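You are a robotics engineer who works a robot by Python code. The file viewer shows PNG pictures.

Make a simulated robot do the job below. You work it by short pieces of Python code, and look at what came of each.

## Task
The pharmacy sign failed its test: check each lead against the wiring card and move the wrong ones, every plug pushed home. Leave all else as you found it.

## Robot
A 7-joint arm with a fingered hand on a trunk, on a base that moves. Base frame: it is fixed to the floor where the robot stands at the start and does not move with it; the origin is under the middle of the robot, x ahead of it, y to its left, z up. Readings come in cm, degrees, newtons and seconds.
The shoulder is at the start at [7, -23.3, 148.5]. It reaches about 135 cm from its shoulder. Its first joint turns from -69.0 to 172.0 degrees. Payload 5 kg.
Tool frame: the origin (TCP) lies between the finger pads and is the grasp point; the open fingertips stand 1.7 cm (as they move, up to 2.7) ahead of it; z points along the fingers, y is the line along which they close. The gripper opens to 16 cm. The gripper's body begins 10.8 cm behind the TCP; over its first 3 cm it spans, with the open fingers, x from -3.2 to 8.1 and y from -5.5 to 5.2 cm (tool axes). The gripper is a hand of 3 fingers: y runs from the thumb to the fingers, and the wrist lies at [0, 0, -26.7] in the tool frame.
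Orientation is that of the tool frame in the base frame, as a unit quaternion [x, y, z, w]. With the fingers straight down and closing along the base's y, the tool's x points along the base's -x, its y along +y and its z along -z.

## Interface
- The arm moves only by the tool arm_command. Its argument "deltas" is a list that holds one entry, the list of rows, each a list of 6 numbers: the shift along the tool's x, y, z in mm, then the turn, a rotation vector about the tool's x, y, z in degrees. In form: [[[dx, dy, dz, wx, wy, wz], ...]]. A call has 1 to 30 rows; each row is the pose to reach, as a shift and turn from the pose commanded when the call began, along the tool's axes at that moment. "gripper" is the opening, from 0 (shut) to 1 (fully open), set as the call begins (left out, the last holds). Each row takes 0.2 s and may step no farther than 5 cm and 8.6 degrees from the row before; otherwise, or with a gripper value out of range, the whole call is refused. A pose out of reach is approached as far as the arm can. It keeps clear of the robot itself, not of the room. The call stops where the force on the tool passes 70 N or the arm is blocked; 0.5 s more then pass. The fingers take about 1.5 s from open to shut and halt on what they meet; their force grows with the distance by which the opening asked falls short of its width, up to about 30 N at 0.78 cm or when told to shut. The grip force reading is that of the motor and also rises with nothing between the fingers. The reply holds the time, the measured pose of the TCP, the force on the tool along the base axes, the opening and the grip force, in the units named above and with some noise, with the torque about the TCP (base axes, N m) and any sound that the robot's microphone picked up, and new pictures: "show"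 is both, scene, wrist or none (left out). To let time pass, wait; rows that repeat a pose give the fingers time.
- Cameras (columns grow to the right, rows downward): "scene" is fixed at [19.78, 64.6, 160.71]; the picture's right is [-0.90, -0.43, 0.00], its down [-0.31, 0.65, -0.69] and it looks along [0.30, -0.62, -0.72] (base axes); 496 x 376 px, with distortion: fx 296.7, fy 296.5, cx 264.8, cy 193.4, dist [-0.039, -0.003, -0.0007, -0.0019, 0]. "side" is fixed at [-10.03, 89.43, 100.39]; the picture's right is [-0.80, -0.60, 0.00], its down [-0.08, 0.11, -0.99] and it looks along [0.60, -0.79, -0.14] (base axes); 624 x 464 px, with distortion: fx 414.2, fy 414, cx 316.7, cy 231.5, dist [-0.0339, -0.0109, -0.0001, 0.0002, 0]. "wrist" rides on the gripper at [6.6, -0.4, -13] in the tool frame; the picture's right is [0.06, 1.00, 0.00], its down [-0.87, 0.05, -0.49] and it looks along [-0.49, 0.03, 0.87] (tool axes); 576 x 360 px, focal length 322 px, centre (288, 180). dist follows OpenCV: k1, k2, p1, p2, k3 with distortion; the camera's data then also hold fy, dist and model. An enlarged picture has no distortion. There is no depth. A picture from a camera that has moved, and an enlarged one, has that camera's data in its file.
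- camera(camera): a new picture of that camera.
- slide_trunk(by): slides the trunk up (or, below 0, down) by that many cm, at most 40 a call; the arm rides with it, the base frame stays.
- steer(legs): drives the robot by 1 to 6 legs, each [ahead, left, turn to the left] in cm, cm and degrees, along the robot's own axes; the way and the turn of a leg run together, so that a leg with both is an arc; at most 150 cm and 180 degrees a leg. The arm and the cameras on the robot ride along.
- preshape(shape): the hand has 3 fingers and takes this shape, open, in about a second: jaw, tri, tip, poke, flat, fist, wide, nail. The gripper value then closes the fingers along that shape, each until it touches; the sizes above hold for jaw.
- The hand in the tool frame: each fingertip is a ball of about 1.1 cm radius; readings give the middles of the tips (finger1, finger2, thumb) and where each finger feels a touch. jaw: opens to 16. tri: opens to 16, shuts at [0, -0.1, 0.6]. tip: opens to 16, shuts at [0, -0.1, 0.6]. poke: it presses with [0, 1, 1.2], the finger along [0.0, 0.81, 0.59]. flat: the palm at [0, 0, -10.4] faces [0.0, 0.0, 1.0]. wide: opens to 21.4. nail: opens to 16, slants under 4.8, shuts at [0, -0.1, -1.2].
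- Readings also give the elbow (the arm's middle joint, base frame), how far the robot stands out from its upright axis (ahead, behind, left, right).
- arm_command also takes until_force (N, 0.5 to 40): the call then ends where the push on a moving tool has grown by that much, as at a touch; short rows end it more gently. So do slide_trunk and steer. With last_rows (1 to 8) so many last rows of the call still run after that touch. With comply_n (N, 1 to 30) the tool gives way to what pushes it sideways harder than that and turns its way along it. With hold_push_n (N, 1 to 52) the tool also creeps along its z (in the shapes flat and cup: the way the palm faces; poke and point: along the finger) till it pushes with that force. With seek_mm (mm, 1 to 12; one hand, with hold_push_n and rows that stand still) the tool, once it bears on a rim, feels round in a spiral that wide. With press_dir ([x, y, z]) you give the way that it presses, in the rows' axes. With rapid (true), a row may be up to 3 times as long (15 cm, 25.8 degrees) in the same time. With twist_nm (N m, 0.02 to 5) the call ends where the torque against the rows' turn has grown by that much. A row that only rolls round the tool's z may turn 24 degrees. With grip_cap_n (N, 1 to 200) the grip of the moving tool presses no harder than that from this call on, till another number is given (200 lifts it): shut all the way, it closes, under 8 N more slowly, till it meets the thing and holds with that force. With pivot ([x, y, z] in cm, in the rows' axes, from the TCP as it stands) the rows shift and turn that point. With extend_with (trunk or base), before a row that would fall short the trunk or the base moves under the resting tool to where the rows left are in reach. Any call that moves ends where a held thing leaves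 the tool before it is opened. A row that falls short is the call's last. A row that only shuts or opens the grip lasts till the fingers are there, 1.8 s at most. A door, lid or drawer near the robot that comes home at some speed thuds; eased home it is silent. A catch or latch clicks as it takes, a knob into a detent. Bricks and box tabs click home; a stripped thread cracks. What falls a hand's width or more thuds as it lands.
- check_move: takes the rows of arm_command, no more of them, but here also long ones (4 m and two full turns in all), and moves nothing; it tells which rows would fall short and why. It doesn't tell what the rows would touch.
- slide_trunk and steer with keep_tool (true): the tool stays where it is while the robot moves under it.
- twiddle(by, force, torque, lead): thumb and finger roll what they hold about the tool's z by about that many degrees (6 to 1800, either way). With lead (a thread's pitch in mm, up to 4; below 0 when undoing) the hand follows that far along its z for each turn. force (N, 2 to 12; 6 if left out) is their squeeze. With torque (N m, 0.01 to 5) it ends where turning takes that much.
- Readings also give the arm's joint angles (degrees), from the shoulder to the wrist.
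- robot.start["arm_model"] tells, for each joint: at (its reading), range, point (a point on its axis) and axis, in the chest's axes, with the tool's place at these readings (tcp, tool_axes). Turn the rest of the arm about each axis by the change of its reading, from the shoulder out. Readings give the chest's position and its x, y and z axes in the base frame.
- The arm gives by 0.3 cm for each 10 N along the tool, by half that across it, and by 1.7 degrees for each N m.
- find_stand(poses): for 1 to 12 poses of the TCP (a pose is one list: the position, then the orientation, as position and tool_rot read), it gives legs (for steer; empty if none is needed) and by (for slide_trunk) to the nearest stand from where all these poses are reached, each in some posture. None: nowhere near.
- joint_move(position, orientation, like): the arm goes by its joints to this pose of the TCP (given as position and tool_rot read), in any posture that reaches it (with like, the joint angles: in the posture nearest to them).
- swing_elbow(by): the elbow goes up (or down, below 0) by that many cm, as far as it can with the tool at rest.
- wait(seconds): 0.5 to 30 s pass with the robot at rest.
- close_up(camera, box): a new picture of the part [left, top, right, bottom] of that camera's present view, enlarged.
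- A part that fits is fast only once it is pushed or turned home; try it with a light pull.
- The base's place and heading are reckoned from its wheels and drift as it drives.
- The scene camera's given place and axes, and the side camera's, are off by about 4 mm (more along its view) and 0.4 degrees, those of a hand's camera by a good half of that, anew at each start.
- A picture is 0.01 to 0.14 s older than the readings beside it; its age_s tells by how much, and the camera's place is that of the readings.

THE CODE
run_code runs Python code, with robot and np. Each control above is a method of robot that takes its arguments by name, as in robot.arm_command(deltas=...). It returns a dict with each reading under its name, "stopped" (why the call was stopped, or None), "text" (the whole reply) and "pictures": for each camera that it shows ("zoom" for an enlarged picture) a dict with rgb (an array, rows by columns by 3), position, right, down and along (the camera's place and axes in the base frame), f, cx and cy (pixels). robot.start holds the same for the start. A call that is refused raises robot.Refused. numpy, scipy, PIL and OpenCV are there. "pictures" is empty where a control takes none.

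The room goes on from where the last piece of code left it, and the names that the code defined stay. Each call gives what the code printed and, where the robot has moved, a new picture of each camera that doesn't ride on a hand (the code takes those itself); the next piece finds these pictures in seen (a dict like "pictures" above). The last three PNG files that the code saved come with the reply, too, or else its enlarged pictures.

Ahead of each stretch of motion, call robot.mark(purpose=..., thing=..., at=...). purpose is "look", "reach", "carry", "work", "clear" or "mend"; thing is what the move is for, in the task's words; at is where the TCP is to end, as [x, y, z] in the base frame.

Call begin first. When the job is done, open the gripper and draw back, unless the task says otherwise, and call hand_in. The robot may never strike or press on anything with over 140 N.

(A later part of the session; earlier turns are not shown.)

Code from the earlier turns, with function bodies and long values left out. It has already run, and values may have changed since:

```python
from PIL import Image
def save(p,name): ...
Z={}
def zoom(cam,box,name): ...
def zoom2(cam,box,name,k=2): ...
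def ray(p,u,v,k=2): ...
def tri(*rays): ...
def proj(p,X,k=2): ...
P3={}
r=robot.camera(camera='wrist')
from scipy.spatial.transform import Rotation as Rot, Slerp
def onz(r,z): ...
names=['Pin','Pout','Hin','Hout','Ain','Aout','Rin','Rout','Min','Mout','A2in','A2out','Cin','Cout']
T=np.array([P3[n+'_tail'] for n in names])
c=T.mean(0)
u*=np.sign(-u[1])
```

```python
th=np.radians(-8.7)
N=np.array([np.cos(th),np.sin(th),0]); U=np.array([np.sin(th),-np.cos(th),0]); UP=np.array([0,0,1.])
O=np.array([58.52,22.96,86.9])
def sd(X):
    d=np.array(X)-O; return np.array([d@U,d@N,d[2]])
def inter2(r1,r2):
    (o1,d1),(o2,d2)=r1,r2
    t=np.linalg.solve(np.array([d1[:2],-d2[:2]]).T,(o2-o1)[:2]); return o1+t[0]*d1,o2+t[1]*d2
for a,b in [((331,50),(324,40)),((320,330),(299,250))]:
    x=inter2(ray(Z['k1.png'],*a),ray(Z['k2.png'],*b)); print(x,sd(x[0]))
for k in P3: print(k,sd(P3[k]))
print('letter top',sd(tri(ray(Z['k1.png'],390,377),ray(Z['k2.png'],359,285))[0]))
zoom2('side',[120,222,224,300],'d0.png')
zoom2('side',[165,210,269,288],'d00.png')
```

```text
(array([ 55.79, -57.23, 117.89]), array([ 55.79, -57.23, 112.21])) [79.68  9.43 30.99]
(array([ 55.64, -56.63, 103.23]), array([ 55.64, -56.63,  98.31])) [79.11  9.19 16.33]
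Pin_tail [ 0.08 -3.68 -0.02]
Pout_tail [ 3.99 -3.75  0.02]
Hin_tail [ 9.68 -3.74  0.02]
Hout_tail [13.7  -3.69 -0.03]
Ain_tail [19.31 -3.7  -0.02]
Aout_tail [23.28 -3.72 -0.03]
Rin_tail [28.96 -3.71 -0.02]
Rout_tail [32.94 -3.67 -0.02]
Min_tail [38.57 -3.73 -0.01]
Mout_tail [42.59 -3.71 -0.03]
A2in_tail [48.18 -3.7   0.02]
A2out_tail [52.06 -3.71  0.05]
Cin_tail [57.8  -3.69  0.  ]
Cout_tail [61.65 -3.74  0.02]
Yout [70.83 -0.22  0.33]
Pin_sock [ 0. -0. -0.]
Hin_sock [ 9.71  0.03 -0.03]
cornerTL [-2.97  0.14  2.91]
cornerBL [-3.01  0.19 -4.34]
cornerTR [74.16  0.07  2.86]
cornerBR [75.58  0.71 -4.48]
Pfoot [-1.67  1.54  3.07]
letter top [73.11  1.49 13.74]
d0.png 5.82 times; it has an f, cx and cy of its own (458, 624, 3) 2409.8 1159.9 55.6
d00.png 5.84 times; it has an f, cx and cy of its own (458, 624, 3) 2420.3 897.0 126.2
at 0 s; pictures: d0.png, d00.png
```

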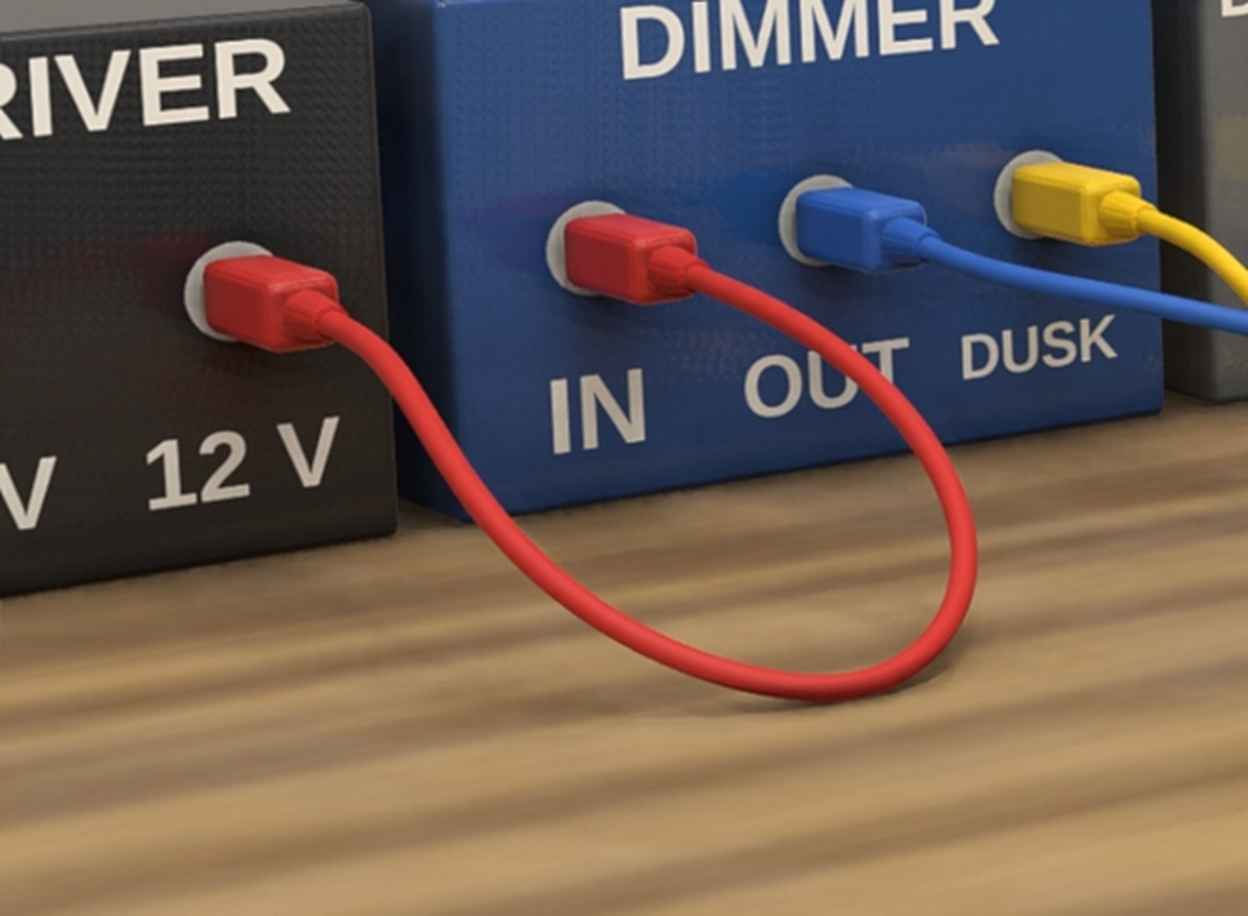

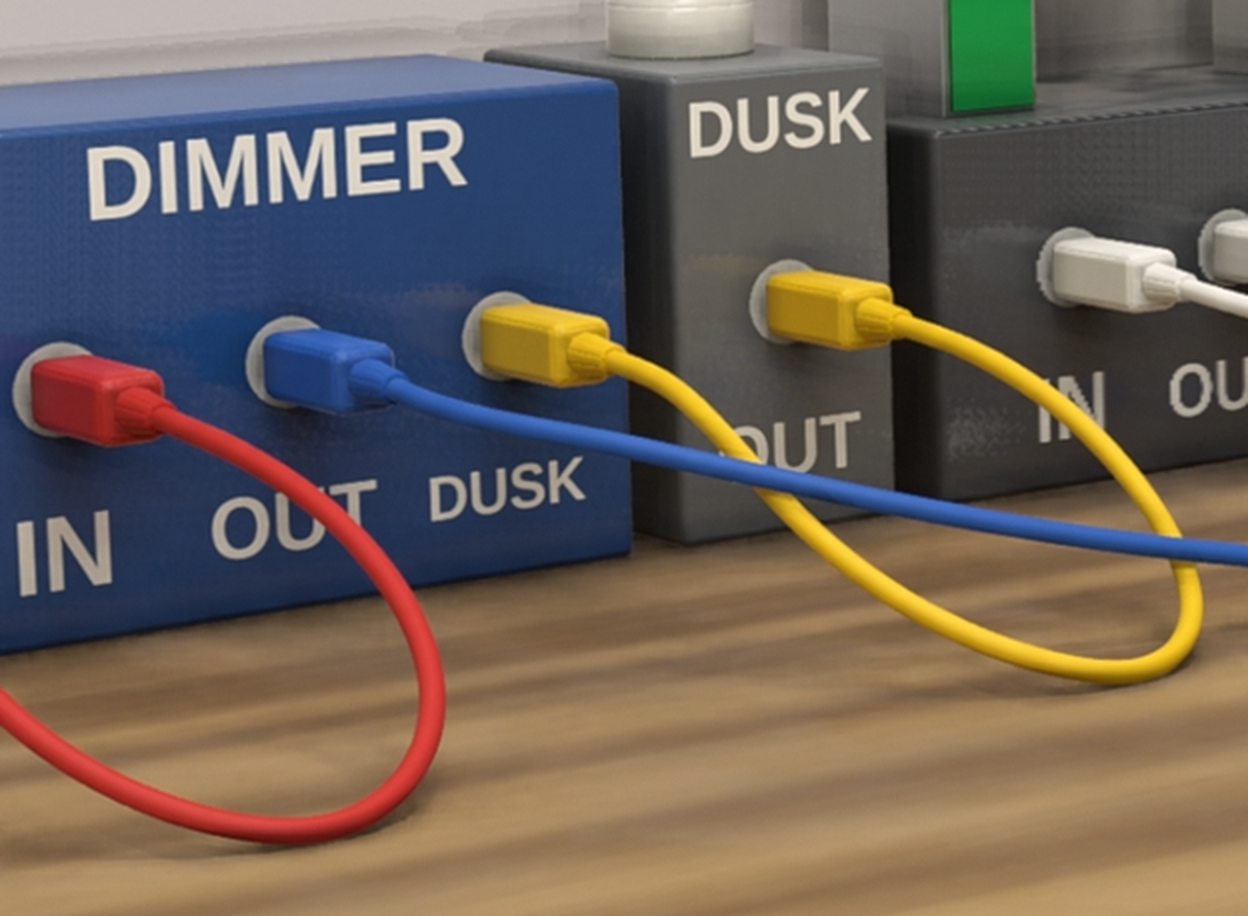

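```python
for k,a,b in [('red1',('d0.png',343,323),(429,494)),('red2',('d0.png',699,274),(548,372)),('blue',('d0.png',932,247),(626,292)),('y1',('d0.png',1147,218),(697,215)),('y2',('d00.png',907,326),(793,114)),
 ('drvBR',('d0.png',396,532),(439,435)),('dimBL',('d0.png',470,520),(462,412)),('duskBL',('d00.png',686,544),(708,159))]:
    x,e=tri(ray(Z[a[0]],*a[1:]),ray(Z['k3.png'],*b)); print(k,sd(x),e)
AM=robot.start['arm_model']
q0=np.array(AM['at']); PT=np.array(AM['point']); AX=np.array(AM['axis']); AX/=np.linalg.norm(AX,axis=1)[:,None]
RNG=np.array(AM['range']); TCP0=np.array(AM['tcp']); R0=np.array(AM['tool_axes']).T
def fk(q):
    R=np.eye(3);t=np.zeros(3);pts=[]
    for i in range(7):
        pts.append(R@PT[i]+t)
        Ri=Rot.from_rotvec(AX[i]*np.radians(q[i]-q0[i])).as_matrix()
        t=R@(PT[i]-Ri@PT[i])+t; R=R@Ri
    return R@TCP0+t,R@R0,np.array(pts)
print(fk(q0)); print(Rot.from_quat(robot.start['tool_rot']).as_matrix())
def Rtool(pitch,yaw=0,roll=0):
    p=np.radians(pitch)
    z=N*np.cos(p)-UP*np.sin(p); x=N*np.sin(p)+UP*np.cos(p); y=np.cross(z,x)
    R=np.array([x,y,z]).T
    return Rot.from_rotvec(UP*np.radians(yaw)).as_matrix()@Rot.from_rotvec(N*np.radians(roll)).as_matrix()@R
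def W(s,d,h): return O+U*s+N*d+UP*h
from scipy.optimize import least_squares
def ik(p,R,chest,Rc,qi,w=0.002):
    def f(q):
        a,b,_=fk(q)
        return np.r_[(Rc@a+chest-p),30*Rot.from_matrix(Rc@b@R.T).as_rotvec(),w*(q-qi)]
    s=least_squares(f,np.clip(qi,RNG[:,0]+1,RNG[:,1]-1),bounds=(RNG[:,0],RNG[:,1]))
    return s.x,np.linalg.norm(s.fun[:6])
for base in [(0,0,0),(-20,15,-8.7),(-28,20,-8.7),(-35,20,-8.7)]:
    ch=np.array([base[0],base[1],148.4]); Rc=Rot.from_euler('z',base[2],degrees=True).as_matrix()
    print(base,'shoulder',sd(ch+Rc@PT[1]))
    for s in [0,20,40,57.6,71.2]:
        q,e=ik(W(s,-2,0),Rtool(35),ch,Rc,np.array([-10,10,0,90,0,-30,-90.]))
        print(s,q,round(e,2),'elbow',sd(ch+Rc@fk(q)[2][3]))
```

```text
red1 [-26.52  -3.73  -0.02] [0.45, 0.45]
red2 [-20.68  -3.8    0.03] [0.38, 0.38]
blue [-16.52  -3.81  -0.02] [0.36, 0.36]
y1 [-12.36  -3.72  -0.01] [0.35, 0.35]
y2 [-6.37 -3.67 -0.08] [0.38, 0.38]
drvBR [-24.21   0.28  -4.36] [0.4, 0.4]
dimBL [-23.01   0.24  -4.34] [0.42, 0.42]
duskBL [-8.67  0.31 -4.38] [0.35, 0.35]
(array([  29.58,  -15.53, -115.54]), array([[-0.21,  0.98,  0.06],
       [ 0.98,  0.2 ,  0.04],
       [ 0.03,  0.06, -1.  ]]), array([[  6.93, -14.16,   0.09],
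       [  6.93, -22.95,   0.11],
       [  1.09, -24.07, -15.65],
       [ -9.1 , -25.87, -53.77],
       [ 20.92, -18.57, -83.08],
       [ 28.05, -16.65, -88.93],
       [ 28.36, -16.42, -94.42]]))
[[-0.2   0.98  0.06]
 [ 0.98  0.2   0.05]
 [ 0.03  0.06 -1.  ]]
(0, 0, 0) shoulder [ 53.19 -44.05  61.61]
0 [  35.19    2.23  -85.36   99.63  -57.36 -113.55 -122.24] 0.0 elbow [ 46.8  -11.95  15.81]
20 [  28.16   21.22  -78.96  117.74  -69.08 -115.   -115.94] 0.0 elbow [ 66.06 -15.79  14.66]
40 [  28.65   40.8   -80.96  128.45  -84.   -110.76  -95.96] 0.0 elbow [ 83.43 -17.08  22.54]
57.6 [  62.92   48.53 -130.3   130.55  -84.   -108.44  -61.49] 0.01 elbow [87.82 -4.43 41.64]
71.2 [  82.32   80.05 -147.    130.24   18.63  -53.42 -172.  ] 9.89 elbow [105.84 -24.67  57.05]
(-20, 15, -8.7) shoulder [ 42.7  -69.48  61.61]
0 [  60.37    8.05 -102.93   94.62  -37.58  -84.34 -129.61] 0.0 elbow [ 46.99 -21.1   33.16]
20 [  73.65   23.13 -122.48  108.75  -21.05  -78.81 -129.52] 0.0 elbow [ 61.87 -19.29  44.84]
40 [  77.36   41.19 -137.78  113.67   28.85  -66.1  -172.  ] 0.01 elbow [ 77.8  -27.22  49.38]
57.6 [  84.25   54.44 -147.    111.36   29.62  -49.63 -172.  ] 0.39 elbow [ 87.21 -35.64  55.14]
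71.2 [  86.3    65.25 -147.    105.39   25.36  -34.85 -172.  ] 0.83 elbow [ 92.85 -44.36  56.95]
(-28, 20, -8.7) shoulder [ 38.96 -78.15  61.61]
0 [  63.61   11.63 -104.61   90.06  -22.31  -75.54 -143.84] 0.0 elbow [ 46.78 -28.62  36.02]
20 [  61.63   31.99 -106.87  102.03    6.81  -69.3  -172.  ] 0.0 elbow [ 65.72 -35.06  37.19]
40 [  68.87   47.66 -117.89  105.47   12.75  -55.94 -172.  ] 0.01 elbow [ 78.27 -41.2   45.55]
57.6 [  74.81   58.93 -126.39  101.97   15.67  -40.55 -172.  ] 0.01 elbow [ 85.53 -48.25  51.3 ]
71.2 [  76.63   65.86 -128.67   95.14   15.8   -27.22 -172.  ] 0.01 elbow [ 89.03 -53.73  53.52]
(-35, 20, -8.7) shoulder [ 40.02 -85.07  61.61]
0 [  62.37   10.04 -100.76   81.49  -15.55  -69.49 -154.64] 0.0 elbow [ 46.23 -35.81  35.07]
20 [  59.47   29.48  -99.07   93.84    0.01  -63.97 -172.  ] 0.0 elbow [ 64.49 -41.67  35.41]
40 [  63.83   45.31 -105.92   97.75    4.14  -51.68 -172.  ] 0.0 elbow [ 77.45 -47.75  42.23]
57.6 [  68.03   56.25 -112.41   94.69    7.23  -37.34 -172.  ] 0.0 elbow [ 84.82 -53.98  47.64]
71.2 [  69.67   62.35 -115.15   88.11    8.54  -24.73 -172.  ] 0.0 elbow [ 88.22 -58.34  50.13]
at 0 s; pictures: none, as the robot has not moved
```

```python
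for base in [(0,0,0),(-15,10,-8.7),(-25,15,-8.7),(-30,10,-8.7),(-35,20,-8.7)]:
    ch=np.array([base[0],base[1],148.4]); Rc=Rot.from_euler('z',base[2],degrees=True).as_matrix()
    print(base,'shoulder',sd(ch+Rc@PT[1]))
    for s in [0,20,40,57.6,71.2]:
        q,e=ik(W(s,-2,0),Rtool(35),ch,Rc,np.array([-10,5,0,100,0,-30,90.]))
        print(s,q,round(e,2),'elbow',sd(ch+Rc@fk(q)[2][3]))
poses=[list(W(s,-2,0))+list(Rot.from_matrix(Rtool(35)).as_quat()) for s in [0,20,40,71.2]]
print(robot.find_stand(poses=poses)['text'])
```

```text
(0, 0, 0) shoulder [ 53.19 -44.05  61.61]
0 [-16.72 -23.   -47.76  98.86  64.17 -18.15  61.  ] 0.0 elbow [ 30.91 -59.72  12.35]
20 [-32.82 -23.   -27.82 119.44  38.93 -23.25  54.01] 0.0 elbow [ 33.76 -72.15  16.87]
40 [-36.48 -13.07  -9.63 130.36  20.14 -35.83  69.39] 0.0 elbow [ 44.59 -75.15  15.49]
57.6 [-39.33   3.92   7.27 132.29   0.03 -38.83  99.5 ] 0.0 elbow [ 62.5  -75.59  15.93]
71.2 [-42.59  14.29  21.26 128.67 -14.94 -32.43 119.58] 0.0 elbow [ 73.45 -75.35  19.44]
(-15, 10, -8.7) shoulder [ 46.88 -63.78  61.61]
0 [ -6.67 -23.   -39.31  94.25  52.85 -28.58  60.63] 0.0 elbow [ 22.87 -66.77  10.79]
20 [-14.64 -19.23 -21.47 111.06  34.32 -37.3   57.34] 0.0 elbow [ 27.21 -73.66   9.8 ]
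40 [-15.11  -3.21  -8.12 118.75  13.   -48.14  80.13] 0.0 elbow [ 43.35 -74.77   6.52]
57.6 [-15.48   9.84   8.12 117.99 -16.12 -46.45 108.51] 0.0 elbow [ 57.14 -74.92   7.39]
71.2 [-15.69  20.36  17.22 112.63 -29.86 -38.28 123.23] 0.0 elbow [ 67.6  -74.43  10.36]
(-25, 15, -8.7) shoulder [ 43.45 -74.42  61.61]
0 [  2.48 -23.   -31.07  88.09  46.74 -32.83  63.69] 0.0 elbow [ 19.84 -68.98  10.8 ]
20 [ -2.5  -13.9  -18.51 103.1   32.05 -42.9   65.7 ] 0.0 elbow [ 28.93 -73.2    7.24]
40 [ -4.15  -0.19  -4.78 109.34   6.42 -50.14  87.48] 0.0 elbow [ 43.1  -74.72   5.32]
57.6 [ -3.81   9.75  10.56 107.14 -20.99 -46.96 108.58] 0.0 elbow [ 53.79 -74.38   6.28]
71.2 [ -3.08  19.94  17.29 100.81 -33.25 -39.04 120.11] 0.0 elbow [ 63.79 -73.63   9.13]
(-30, 10, -8.7) shoulder [ 49.15 -78.61  61.61]
0 [ 10.97 -23.   -35.8   77.18  49.7  -33.87  71.82] 0.0 elbow [ 25.3  -65.92  12.23]
20 [  2.6  -17.28 -20.14  95.39  35.3  -40.16  64.9 ] 0.0 elbow [ 31.36 -72.64   8.54]
40 [  0.54  -3.06  -9.59 104.1   14.61 -49.25  82.08] 0.0 elbow [ 45.66 -74.34   5.59]
57.6 [  0.16   5.47   6.2  104.27 -12.71 -48.98 100.65] 0.0 elbow [ 55.05 -74.69   5.77]
71.2 [  1.19  14.47  14.6   99.52 -28.57 -43.38 113.44] 0.0 elbow [ 64.24 -73.82   7.59]
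(-35, 20, -8.7) shoulder [ 40.02 -85.07  61.61]
0 [ 11.98 -23.   -22.47  79.39  39.43 -34.49  67.39] 0.0 elbow [ 16.87 -71.03  12.26]
20 [  8.33  -9.33 -15.82  93.05  25.66 -45.43  75.66] 0.0 elbow [ 30.04 -73.45   7.44]
40 [  6.42   1.14  -1.27  97.77   0.17 -49.21  91.69] 0.0 elbow [ 41.2  -75.02   6.24]
57.6 [  7.52  10.06  11.83  94.15 -22.52 -45.58 105.86] 0.0 elbow [ 50.73 -74.17   7.43]
71.2 [  9.28  19.45  17.01  86.67 -33.54 -38.41 114.  ] 0.0 elbow [ 59.89 -73.01  10.34]
legs: []
by: 0.0
at 0 s; pictures: scene, side
```

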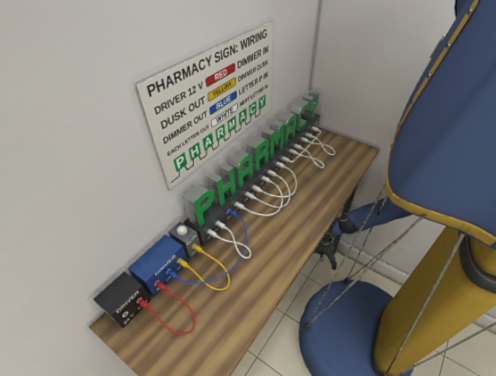

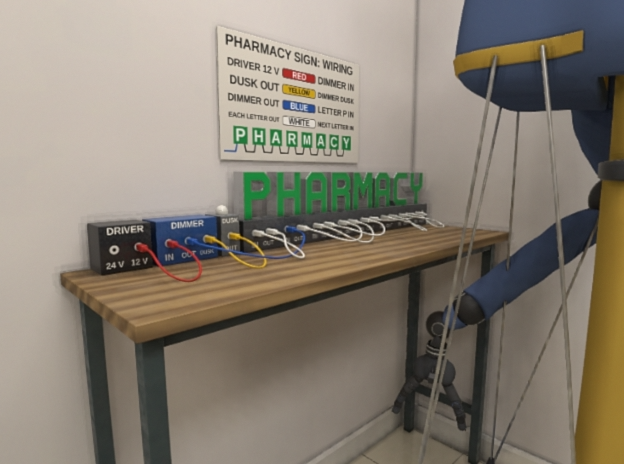

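```python
robot.mark(purpose='reach',thing='white plug in letter C IN',at=[float(v) for v in W(57.7,-8,5)])
r=robot.steer(legs=[[-30,22,-8.7]]); print(r['text'])
r=robot.preshape(shape='tip'); print(r['text'])
last=r
r=robot.camera(camera='wrist'); save(r['pictures']['wrist'],'w0.png')
```

```text
time: 2.5
position: [-1.68, 4.06, 32.75]
tool_rot: [0.684, 0.728, 0.036, 0.009]
contact_force: [0.2, -0.7, -1.0]
moment: [0.03, 0.0, 0.06]
opening: 16.0
grip_force: 0.0
shape: jaw
fingertips: [[1.5, 8.94, 0.56], [-1.55, 9.03, 0.62], [-0.01, -9.22, 0.52]]
joint angles: [-20.3, 3.7, -12.3, 72.2, -1.4, -47.8, 2.0]
elbow: [-41.55, -0.62, 94.51]
trunk travel left (down, up): [-87.5, 6.5]
robot x, y, heading: [-28.55, 23.49, -8.0]
stands out: [40.3, 28.0, 28.0, 33.8]
chest position: [-28.56, 23.34, 148.4]
chest axes: [[0.9897, -0.1433, -0.0016], [0.1433, 0.9897, 0.0033], [0.0011, -0.0035, 1.0]]
time: 3.4
position: [-1.68, 3.96, 32.82]
tool_rot: [0.684, 0.728, 0.036, 0.009]
contact_force: [0.1, 0.0, 0.0]
moment: [0.03, -0.01, 0.0]
opening: 16.0
grip_force: 0.2
shape: tip
fingertips: [[1.5, 8.94, 0.56], [-1.55, 9.03, 0.62], [-0.01, -9.22, 0.52]]
joint angles: [-20.3, 3.7, -12.3, 72.3, -1.4, -47.9, 2.0]
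elbow: [-41.48, -0.72, 94.72]
trunk travel left (down, up): [-87.5, 6.5]
robot x, y, heading: [-28.51, 23.45, -8.0]
stands out: [40.2, 28.0, 28.0, 33.7]
chest position: [-28.62, 23.57, 148.47]
chest axes: [[0.9897, -0.143, -0.0004], [0.143, 0.9897, 0.0024], [0.0001, -0.0025, 1.0]]
at 3 s; pictures: scene, side, w0.png
```

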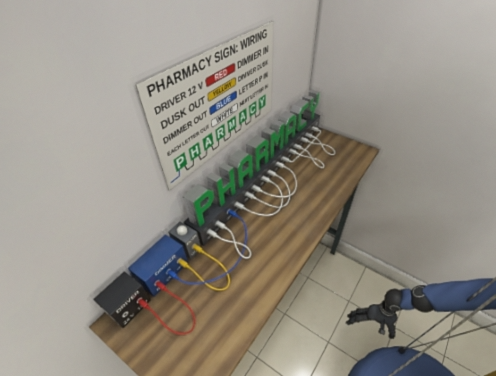

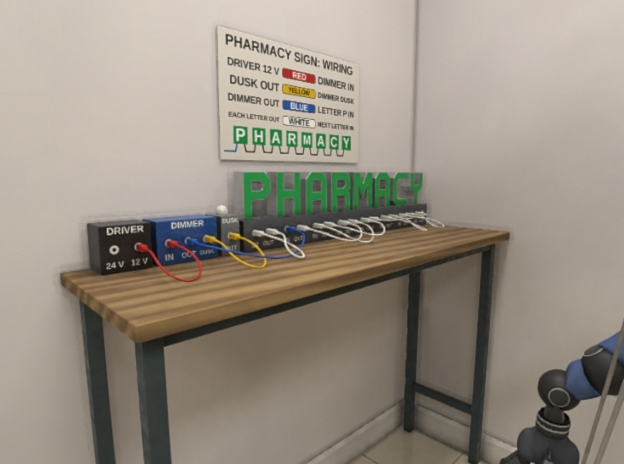

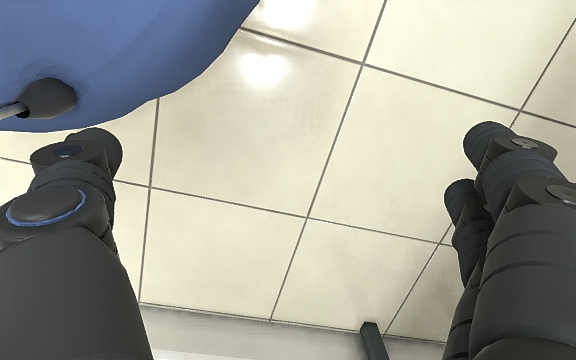

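```python
def pose(r): return np.array(r['position'],float),Rot.from_quat(r['tool_rot']).as_matrix()
def rows_from(p0,R0_,poses):
    return [[*map(float,R0_.T@(p-p0)*10),*map(float,np.degrees(Rot.from_matrix(R0_.T@R).as_rotvec()))] for p,R in poses]
def bez(P,t):
    P=[np.array(p,float) for p in P]
    while len(P)>1: P=[a*(1-t)+b*t for a,b in zip(P[:-1],P[1:])]
    return P[0]
def ease(n):
    t=np.arange(1,n+1)/n
    return 0.5*t+0.5*(3*t*t-2*t**3)
def curve(P,Ra,Rb,n,rfrac=1.0):
    ts=np.linspace(0,1,400); pts=np.array([bez(P,t) for t in ts]); L=np.r_[0,np.cumsum(np.linalg.norm(np.diff(pts,axis=0),axis=1))]
    sl=Slerp([0,1],Rot.from_matrix([Ra,Rb]))
    return [(bez(P,np.interp(e*L[-1],L,ts)),sl(min(1,e/rfrac)).as_matrix()) for e in ease(n)]
p0,Ra=pose(last); print(sd(p0))
PITCH=35
path=curve([p0,W(32,-55,-10),W(45,-45,16),W(57.7,-11,6.5)],Ra,Rtool(PITCH),28,0.8)
rows=rows_from(p0,Ra,path)
print(np.array([sd(p) for p,_ in path]))
print(np.linalg.norm(np.diff(np.array(rows)[:,:3],axis=0),axis=1).max())
print(robot.check_move(deltas=[rows])['text'])
```

```text
[ 27.89 -56.63 -54.08]
[[ 28.07 -56.56 -52.18]
 [ 28.31 -56.45 -49.93]
 [ 28.6  -56.31 -47.38]
 [ 28.95 -56.12 -44.54]
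 [ 29.37 -55.88 -41.44]
 [ 29.88 -55.57 -38.12]
 [ 30.47 -55.17 -34.61]
 [ 31.15 -54.68 -30.94]
 [ 31.94 -54.06 -27.14]
 [ 32.84 -53.3  -23.25]
 [ 33.86 -52.37 -19.32]
 [ 35.01 -51.24 -15.4 ]
 [ 36.3  -49.88 -11.53]
 [ 37.73 -48.24  -7.79]
 [ 39.3  -46.3   -4.25]
 [ 41.   -44.04  -1.02]
 [ 42.79 -41.45   1.82]
 [ 44.65 -38.55   4.17]
 [ 46.5  -35.43   5.99]
 [ 48.29 -32.18   7.26]
 [ 49.99 -28.91   8.04]
 [ 51.54 -25.7    8.4 ]
 [ 52.95 -22.64   8.43]
 [ 54.2  -19.77   8.23]
 [ 55.3  -17.15   7.88]
 [ 56.24 -14.79   7.43]
 [ 57.04 -12.74   6.96]
 [ 57.7  -11.     6.5 ]]
43.24841193377409
every row is in reach
fingertips at the last pose, as now bent (base frame): [[38.8, -41.2, 94.4], [37.1, -41.0, 92.0], [40.7, -23.1, 93.2]]
at 3 s; pictures: scene, side
```

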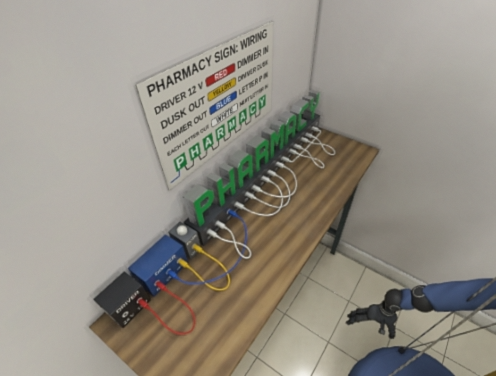

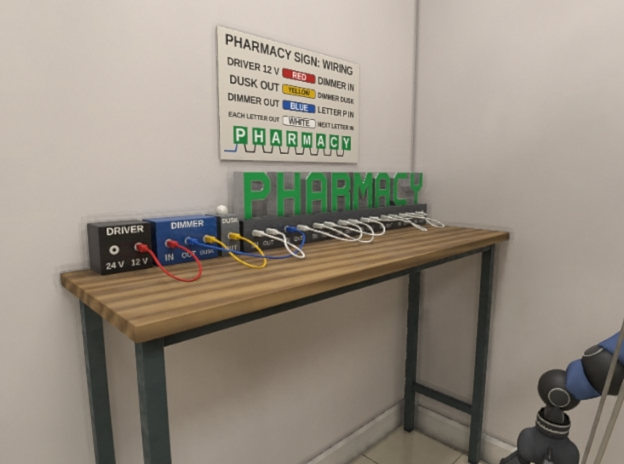

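```python
def brief(r):
    p,R=pose(r)
    F=np.array(r['contact_force'])
    print('t',r['time'],'sd',sd(p),'F(s,d,h)',np.array([F@U,F@N,F[2]]),'M',r['moment'],'open',r['opening'],'grip',r['grip_force'],'stop',r['stopped'])
def wpic(name,k=2):
    r=robot.camera(camera='wrist'); p=r['pictures']['wrist']; Z[name]=p
    im=Image.fromarray(p['rgb']); im.resize((im.width*k,im.height*k),Image.LANCZOS).save(name); return p
last=robot.arm_command(deltas=[rows],gripper=0.14); print(last['text']); brief(last)
CMD=path[-1]
wpic('w1.png')
zoom2('side',[340,130,520,265],'x1.png')
zoom2('scene',[265,85,385,185],'x2.png')
```

```text
time: 10.1
position: [38.76, -32.14, 93.58]
tool_rot: [0.885, -0.067, 0.46, 0.034]
contact_force: [0.2, -0.5, -0.2]
moment: [-0.02, 0.02, 0.02]
opening: 2.25
grip_force: 0.1
shape: tip
fingertips: [[1.49, 2.17, 0.55], [-1.51, 2.11, 0.65], [0.02, -2.39, 0.55]]
joint angles: [-4.1, 10.6, 24.2, 114.3, -42.1, -50.3, 120.7]
elbow: [-27.16, -11.66, 93.34]
joints allow a turn about the tool's z of: [60.0, -340.0]
trunk travel left (down, up): [-87.5, 6.5]
robot x, y, heading: [-28.51, 23.45, -8.0]
stands out: [78.1, 28.0, 28.0, 56.5]
chest position: [-28.51, 23.26, 148.43]
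chest axes: [[0.9897, -0.143, -0.002], [0.143, 0.9897, 0.0038], [0.0015, -0.004, 1.0]]
t 10.1 sd [ 57.45 -11.2    6.68] F(s,d,h) [ 0.46  0.27 -0.2 ] M [-0.02, 0.02, 0.02] open 2.25 grip 0.1 stop None
x1.png 3.36 times; it has an f, cx and cy of its own (458, 624, 3) 1391.3 -72.5 344.7
x2.png 3.70 times; it has an f, cx and cy of its own (375, 496, 3) 1097.2 22.0 406.2
at 10 s; pictures: scene, side, w1.png, x1.png, x2.png
```

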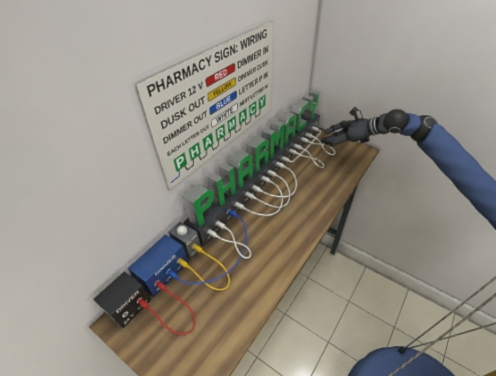

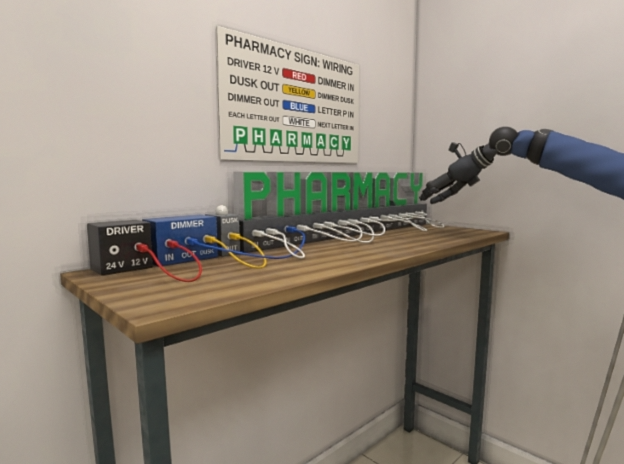

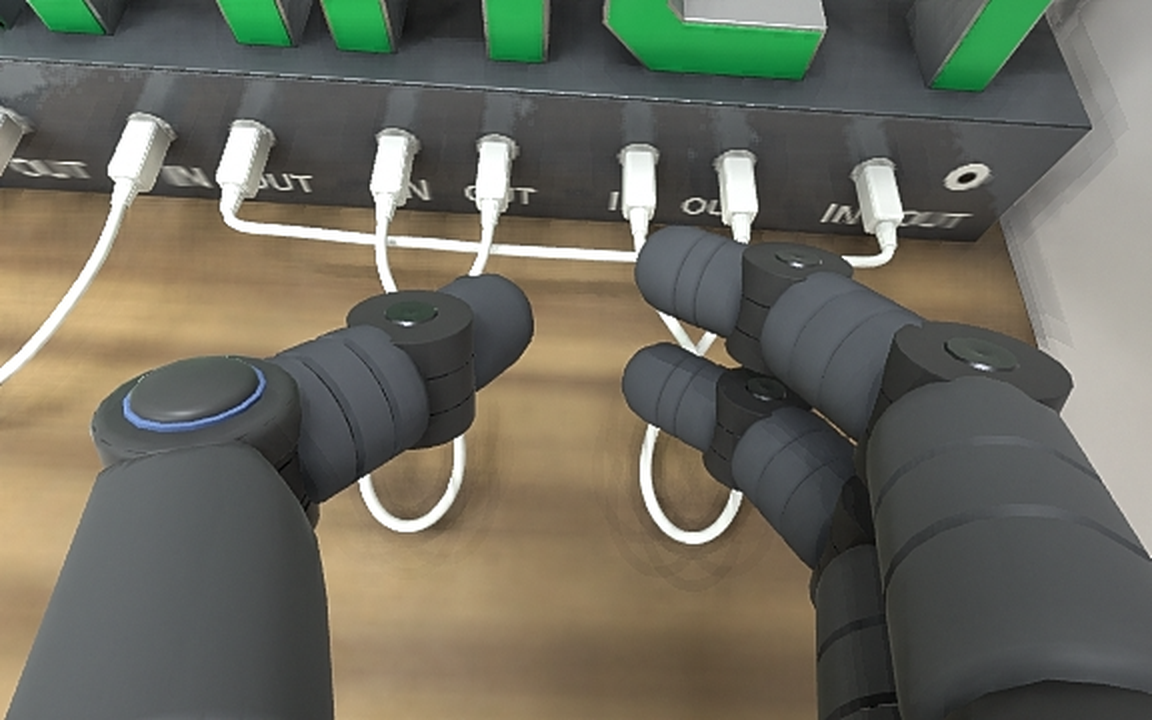

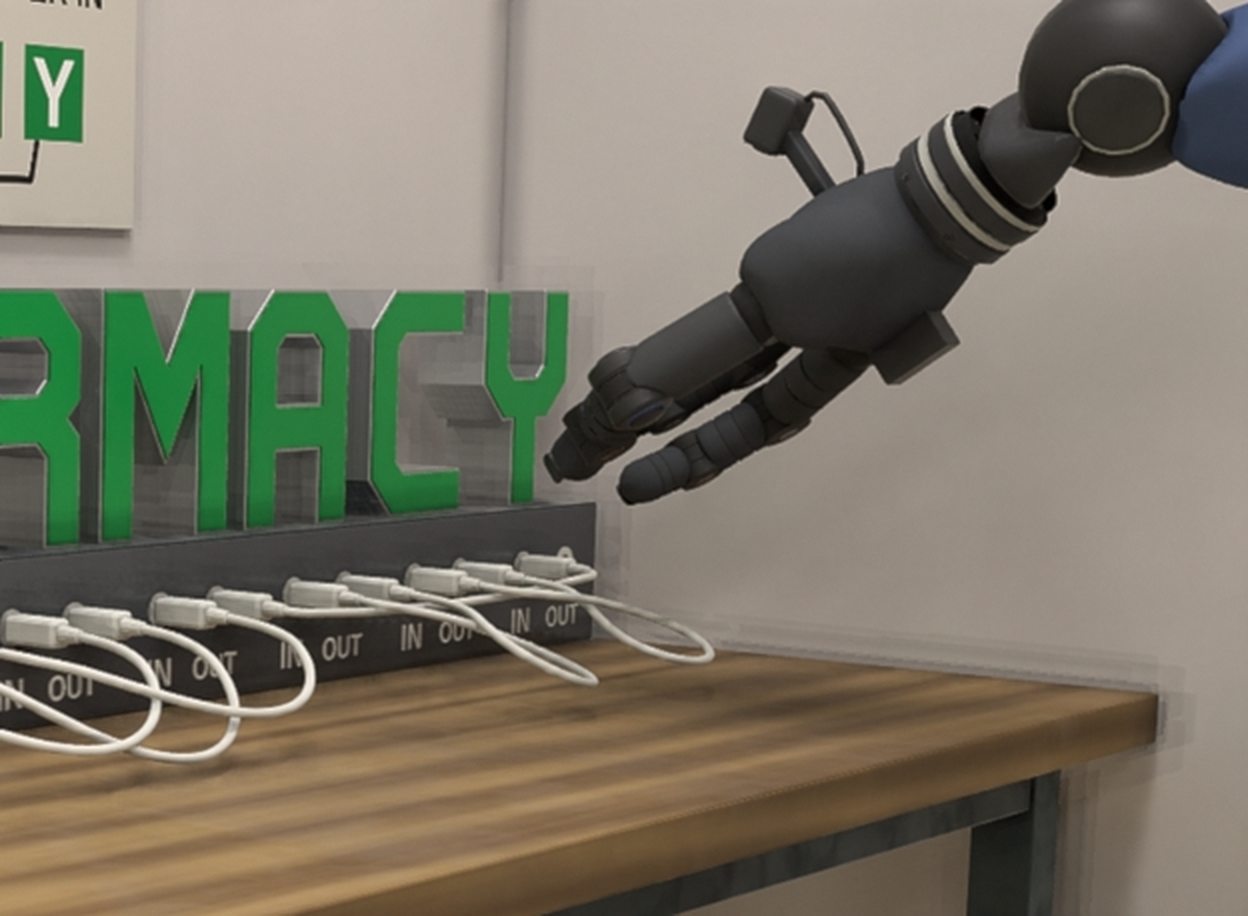

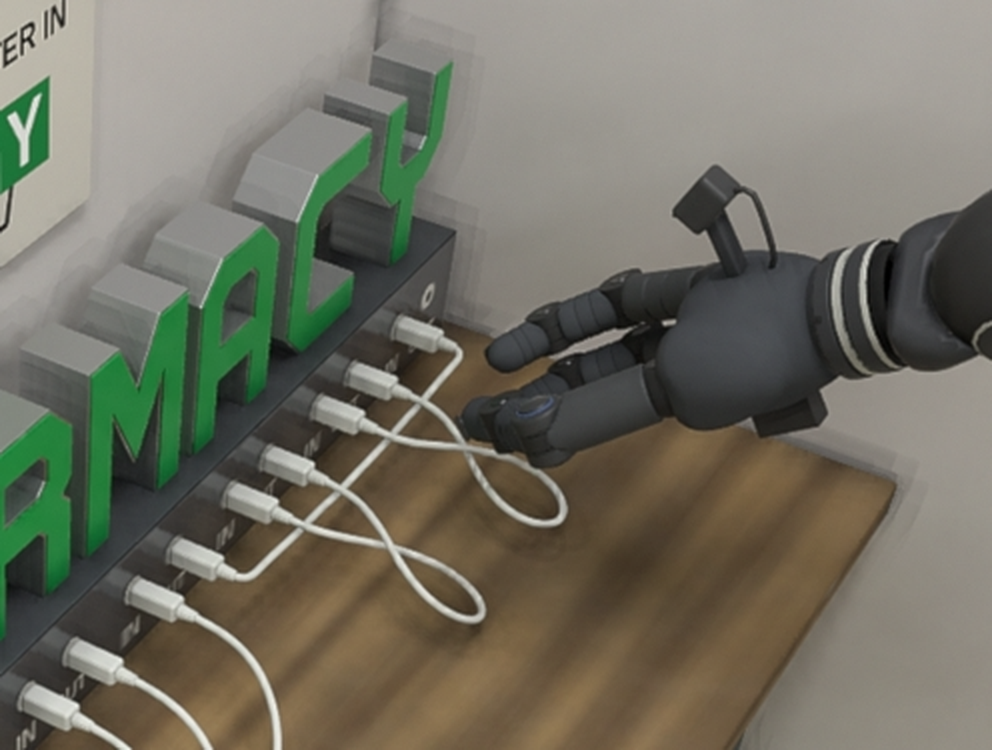

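```python
zoom2('wrist',[290,50,410,125],'v1.png')
zoom2('wrist',[410,45,560,139],'v2.png')
zoom2('wrist',[40,45,200,145],'v3.png')
wp=Z['w1.png']; pT,RT=pose(last)
print({a:b for a,b in wp.items() if a!='rgb'})
print('cam in tool',RT.T@(wp['position']-pT),RT.T@wp['right'],RT.T@wp['down'],RT.T@wp['along'])
def toolray(p,r,u,v):
    pT,RT=pose(r); o,d=ray(p,u,v); return RT.T@(o-pT),RT.T@d
def onx(rr,x):
    o,d=rr; return o+d*(x-o[0])/d[0]
for n,uv,x in [('thumb dist',(410,314),1.1),('thumb mid',(195,392),1.7),('f1 dist',(800,260),2.6),('f1 mid',(980,352),2.8),('f2 dist',(765,388),-0.4),
   ('th dist L',(347,320),1.1),('th dist R',(472,322),1.1),('th mid L',(92,425),1.4),('th mid R',(298,400),1.4),('f1 dist R',(853,268),2.6),('f1 dist L',(742,258),2.6),('f1 mid R',(1073,380),2.8),('f1 mid L',(888,355),2.8)]:
    print(n,onx(toolray(wp,last,*uv),x))
for t in last['fingertips']: print(proj(wp,pT+RT@np.array(t)))
```

```text
v1.png 4.80 times; it has an f, cx and cy of its own (360, 576, 3) 1546.1 -9.6 624.0
v2.png 3.83 times; it has an f, cx and cy of its own (360, 576, 3) 1233.6 -466.5 517.0
v3.png 3.60 times; it has an f, cx and cy of its own (360, 576, 3) 1159.6 892.8 486.0
{'position': array([ 32.14, -30.62, 106.45]), 'right': array([-0.12, -0.99,  0.05]), 'down': array([-0.9 ,  0.08, -0.43]), 'along': array([ 0.42, -0.1 , -0.9 ]), 'f': 322.1, 'cx': 288.0, 'cy': 180.0, 'age_s': 0.014}
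cam in tool [  6.64  -0.53 -12.94] [ 0.06  1.   -0.  ] [-0.87  0.05 -0.49] [-0.49  0.03  0.87]
thumb dist [ 1.1  -3.38 -1.65]
thumb mid [ 1.7  -5.34 -5.6 ]
f1 dist [ 2.6   3.95 -1.51]
f1 mid [ 2.8   5.19 -5.33]
f2 dist [-0.4   3.98 -1.24]
th dist L [ 1.1  -4.46 -2.04]
th dist R [ 1.1  -2.16 -1.85]
th mid L [ 1.4  -6.5  -6.04]
th mid R [ 1.4  -4.15 -5.22]
f1 dist R [ 2.6   4.86 -1.78]
f1 dist L [ 2.6   2.84 -1.59]
f1 mid R [ 2.8   6.04 -5.97]
f1 mid L [ 2.8   3.83 -5.56]
[681.24 269.49]
[661.04 381.75]
[476.95 317.79]
at 10 s; pictures: v1.png, v2.png, v3.png
```

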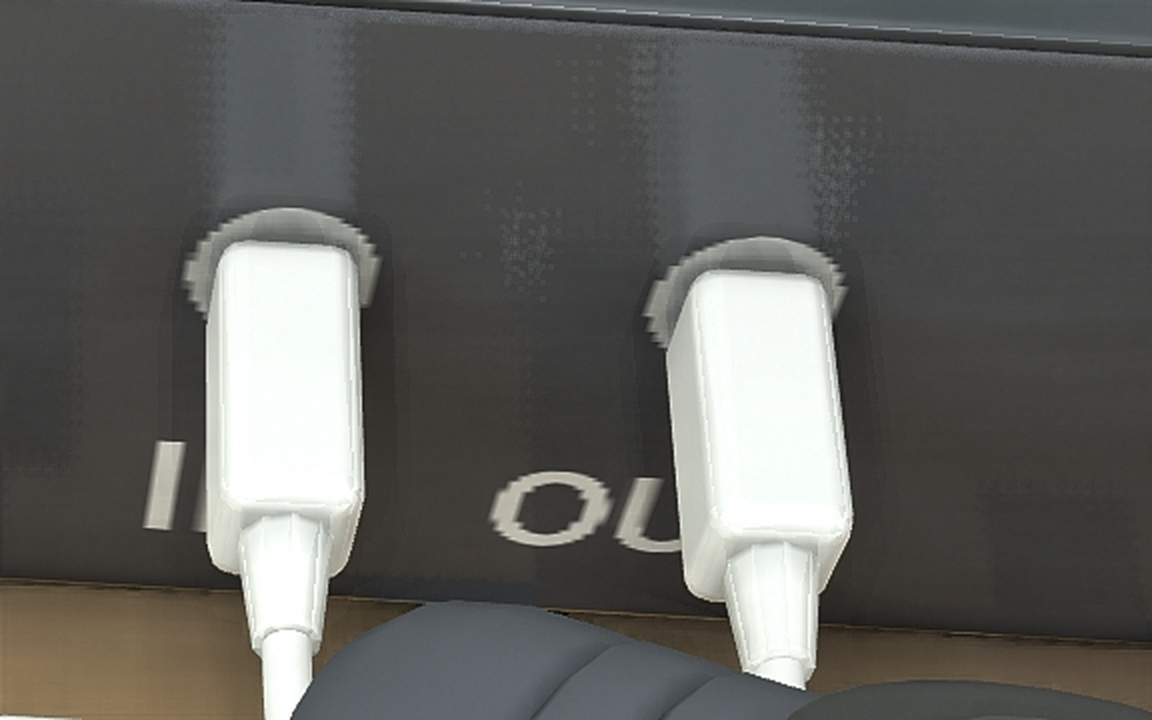

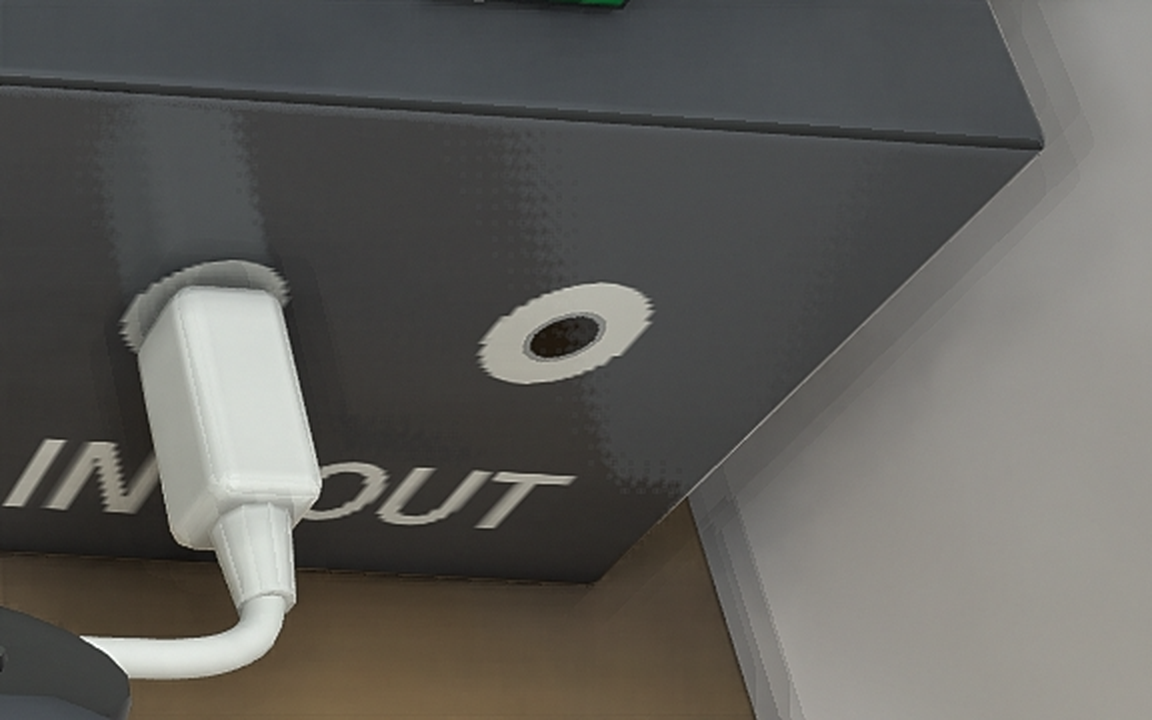

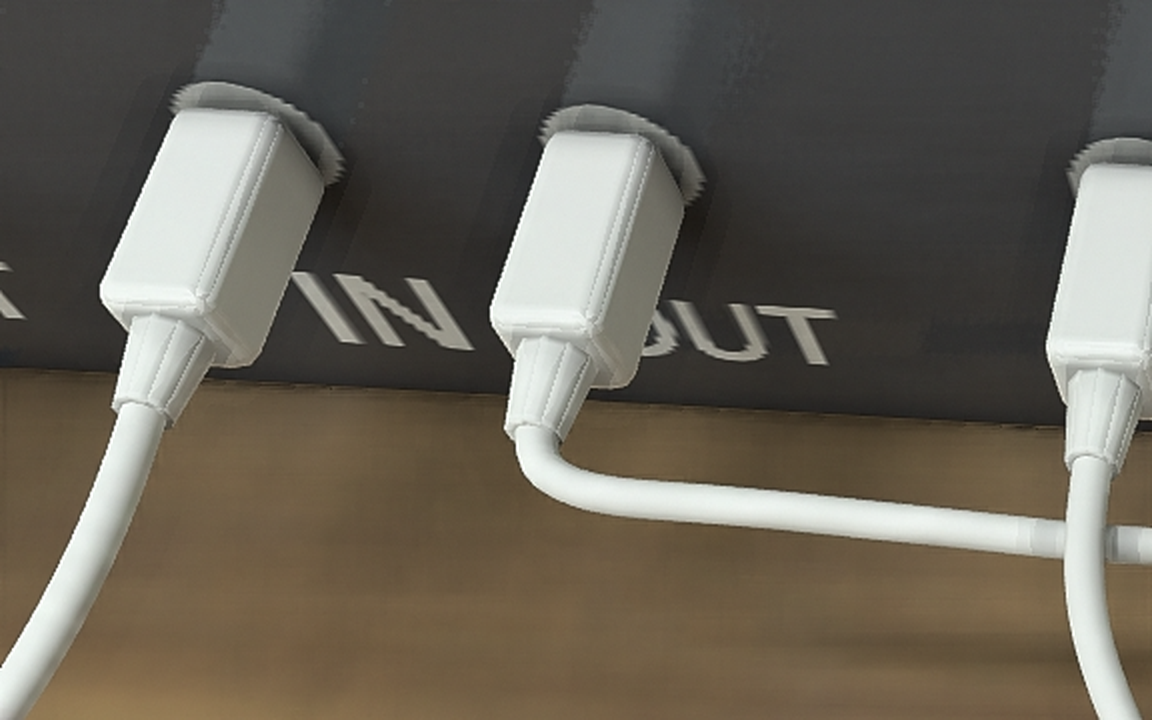

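```python
import cv2
S={}
for i,l in enumerate(['P','H','A','R','M','A2','C','Y']): S[l+'in']=9.6*i; S[l+'out']=9.6*i+4
obs=[('v1.png',(287,640),(S['Cin'],'t',0)),('v1.png',(781,668),(S['Cout'],'t',0)),('v2.png',(565,335),(S['Yout'],0,0)),('v2.png',(268,604),(S['Yin'],'t',0)),
('v3.png',(144,416),(S['Min'],'t',0)),('v3.png',(536,437),(S['Mout'],'t',0)),('v3.png',(1093,466),(S['A2in'],'t',0)),
('v2.png',(1043,148),('e',0,'top')),('v2.png',(597,582),('e',0,'bot'))]
def frame(x):
    th=np.radians(x[3]); n=np.array([np.cos(th),np.sin(th),0]); u=np.array([np.sin(th),-np.cos(th),0]); return x[:3],u,n
def res(x):
    o,u,n=frame(x); m={'t':x[4],'e':x[5],'top':x[6],'bot':x[7]}; out=[]
    for im,uv,pt in obs:
        s,d,h=[m.get(a,a) for a in pt]; out+=list((proj(Z[im],o+u*s+n*d+UP*h)-uv)/Z[im]['f']*10)
    return np.r_[out,(x[4]+3.72)*0.3,(x[6]-2.9)*0.3,(x[7]+4.35)*0.3]
s=least_squares(res,np.r_[O,-8.7,-3.7,74.2,2.9,-4.35]); print(s.x,s.fun)
o,u,n=frame(s.x); print('Cin new in old frame',sd(o+u*57.6))
FR=(o,u,n)
def ond(rr,h=None,d=None):
    oo,dd=rr; o,u,n=FR; M=np.array([u,n,UP]); oo=M@(oo-o); dd=M@dd
    return oo+dd*((h-oo[2])/dd[2] if h is not None else (d-oo[1])/dd[1])
for uv in [(222,497),(364,500),(225,243),(350,247)]: print(ond(ray(Z['v1.png'],*uv),h=0.58))
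for uv in [(523,343),(606,326),(477,355),(654,307),(575,312),(555,362),(595,283),(525,383)]: print(ond(ray(Z['v2.png'],*uv),d=0))
```

```text
[58.45 20.73 86.65 -8.35 -3.74 74.16  2.86 -4.26] [-0.02  0.01  0.03  0.    0.02 -0.02 -0.03 -0.02 -0.01 -0.    0.04  0.   -0.02  0.01  0.01  0.   -0.01  0.01 -0.01 -0.01  0.03]
Cin new in old frame [59.81  0.63 -0.25]
[57.05 -2.83  0.58]
[58.17 -2.78  0.58]
[57.09 -0.22  0.58]
[58.12 -0.18  0.58]
[70.82  0.   -0.19]
[71.53  0.    0.13]
[70.44  0.   -0.41]
[71.85  0.    0.45]
[71.08  0.    0.31]
[71.33  0.   -0.45]
[71.03  0.    0.74]
[71.21  0.   -0.81]
at 10 s; pictures: none, as the robot has not moved
```

```python
zoom2('side',[415,115,535,215],'x1.png')
zoom2('scene',[318,95,418,160],'x2.png')
```

```text
x1.png 4.51 times; it has an f, cx and cy of its own (458, 624, 3) 1868.7 -409.3 532.8
x2.png 4.83 times; it has an f, cx and cy of its own (375, 496, 3) 1431.6 -257.6 509.7
at 10 s; pictures: x1.png, x2.png
```

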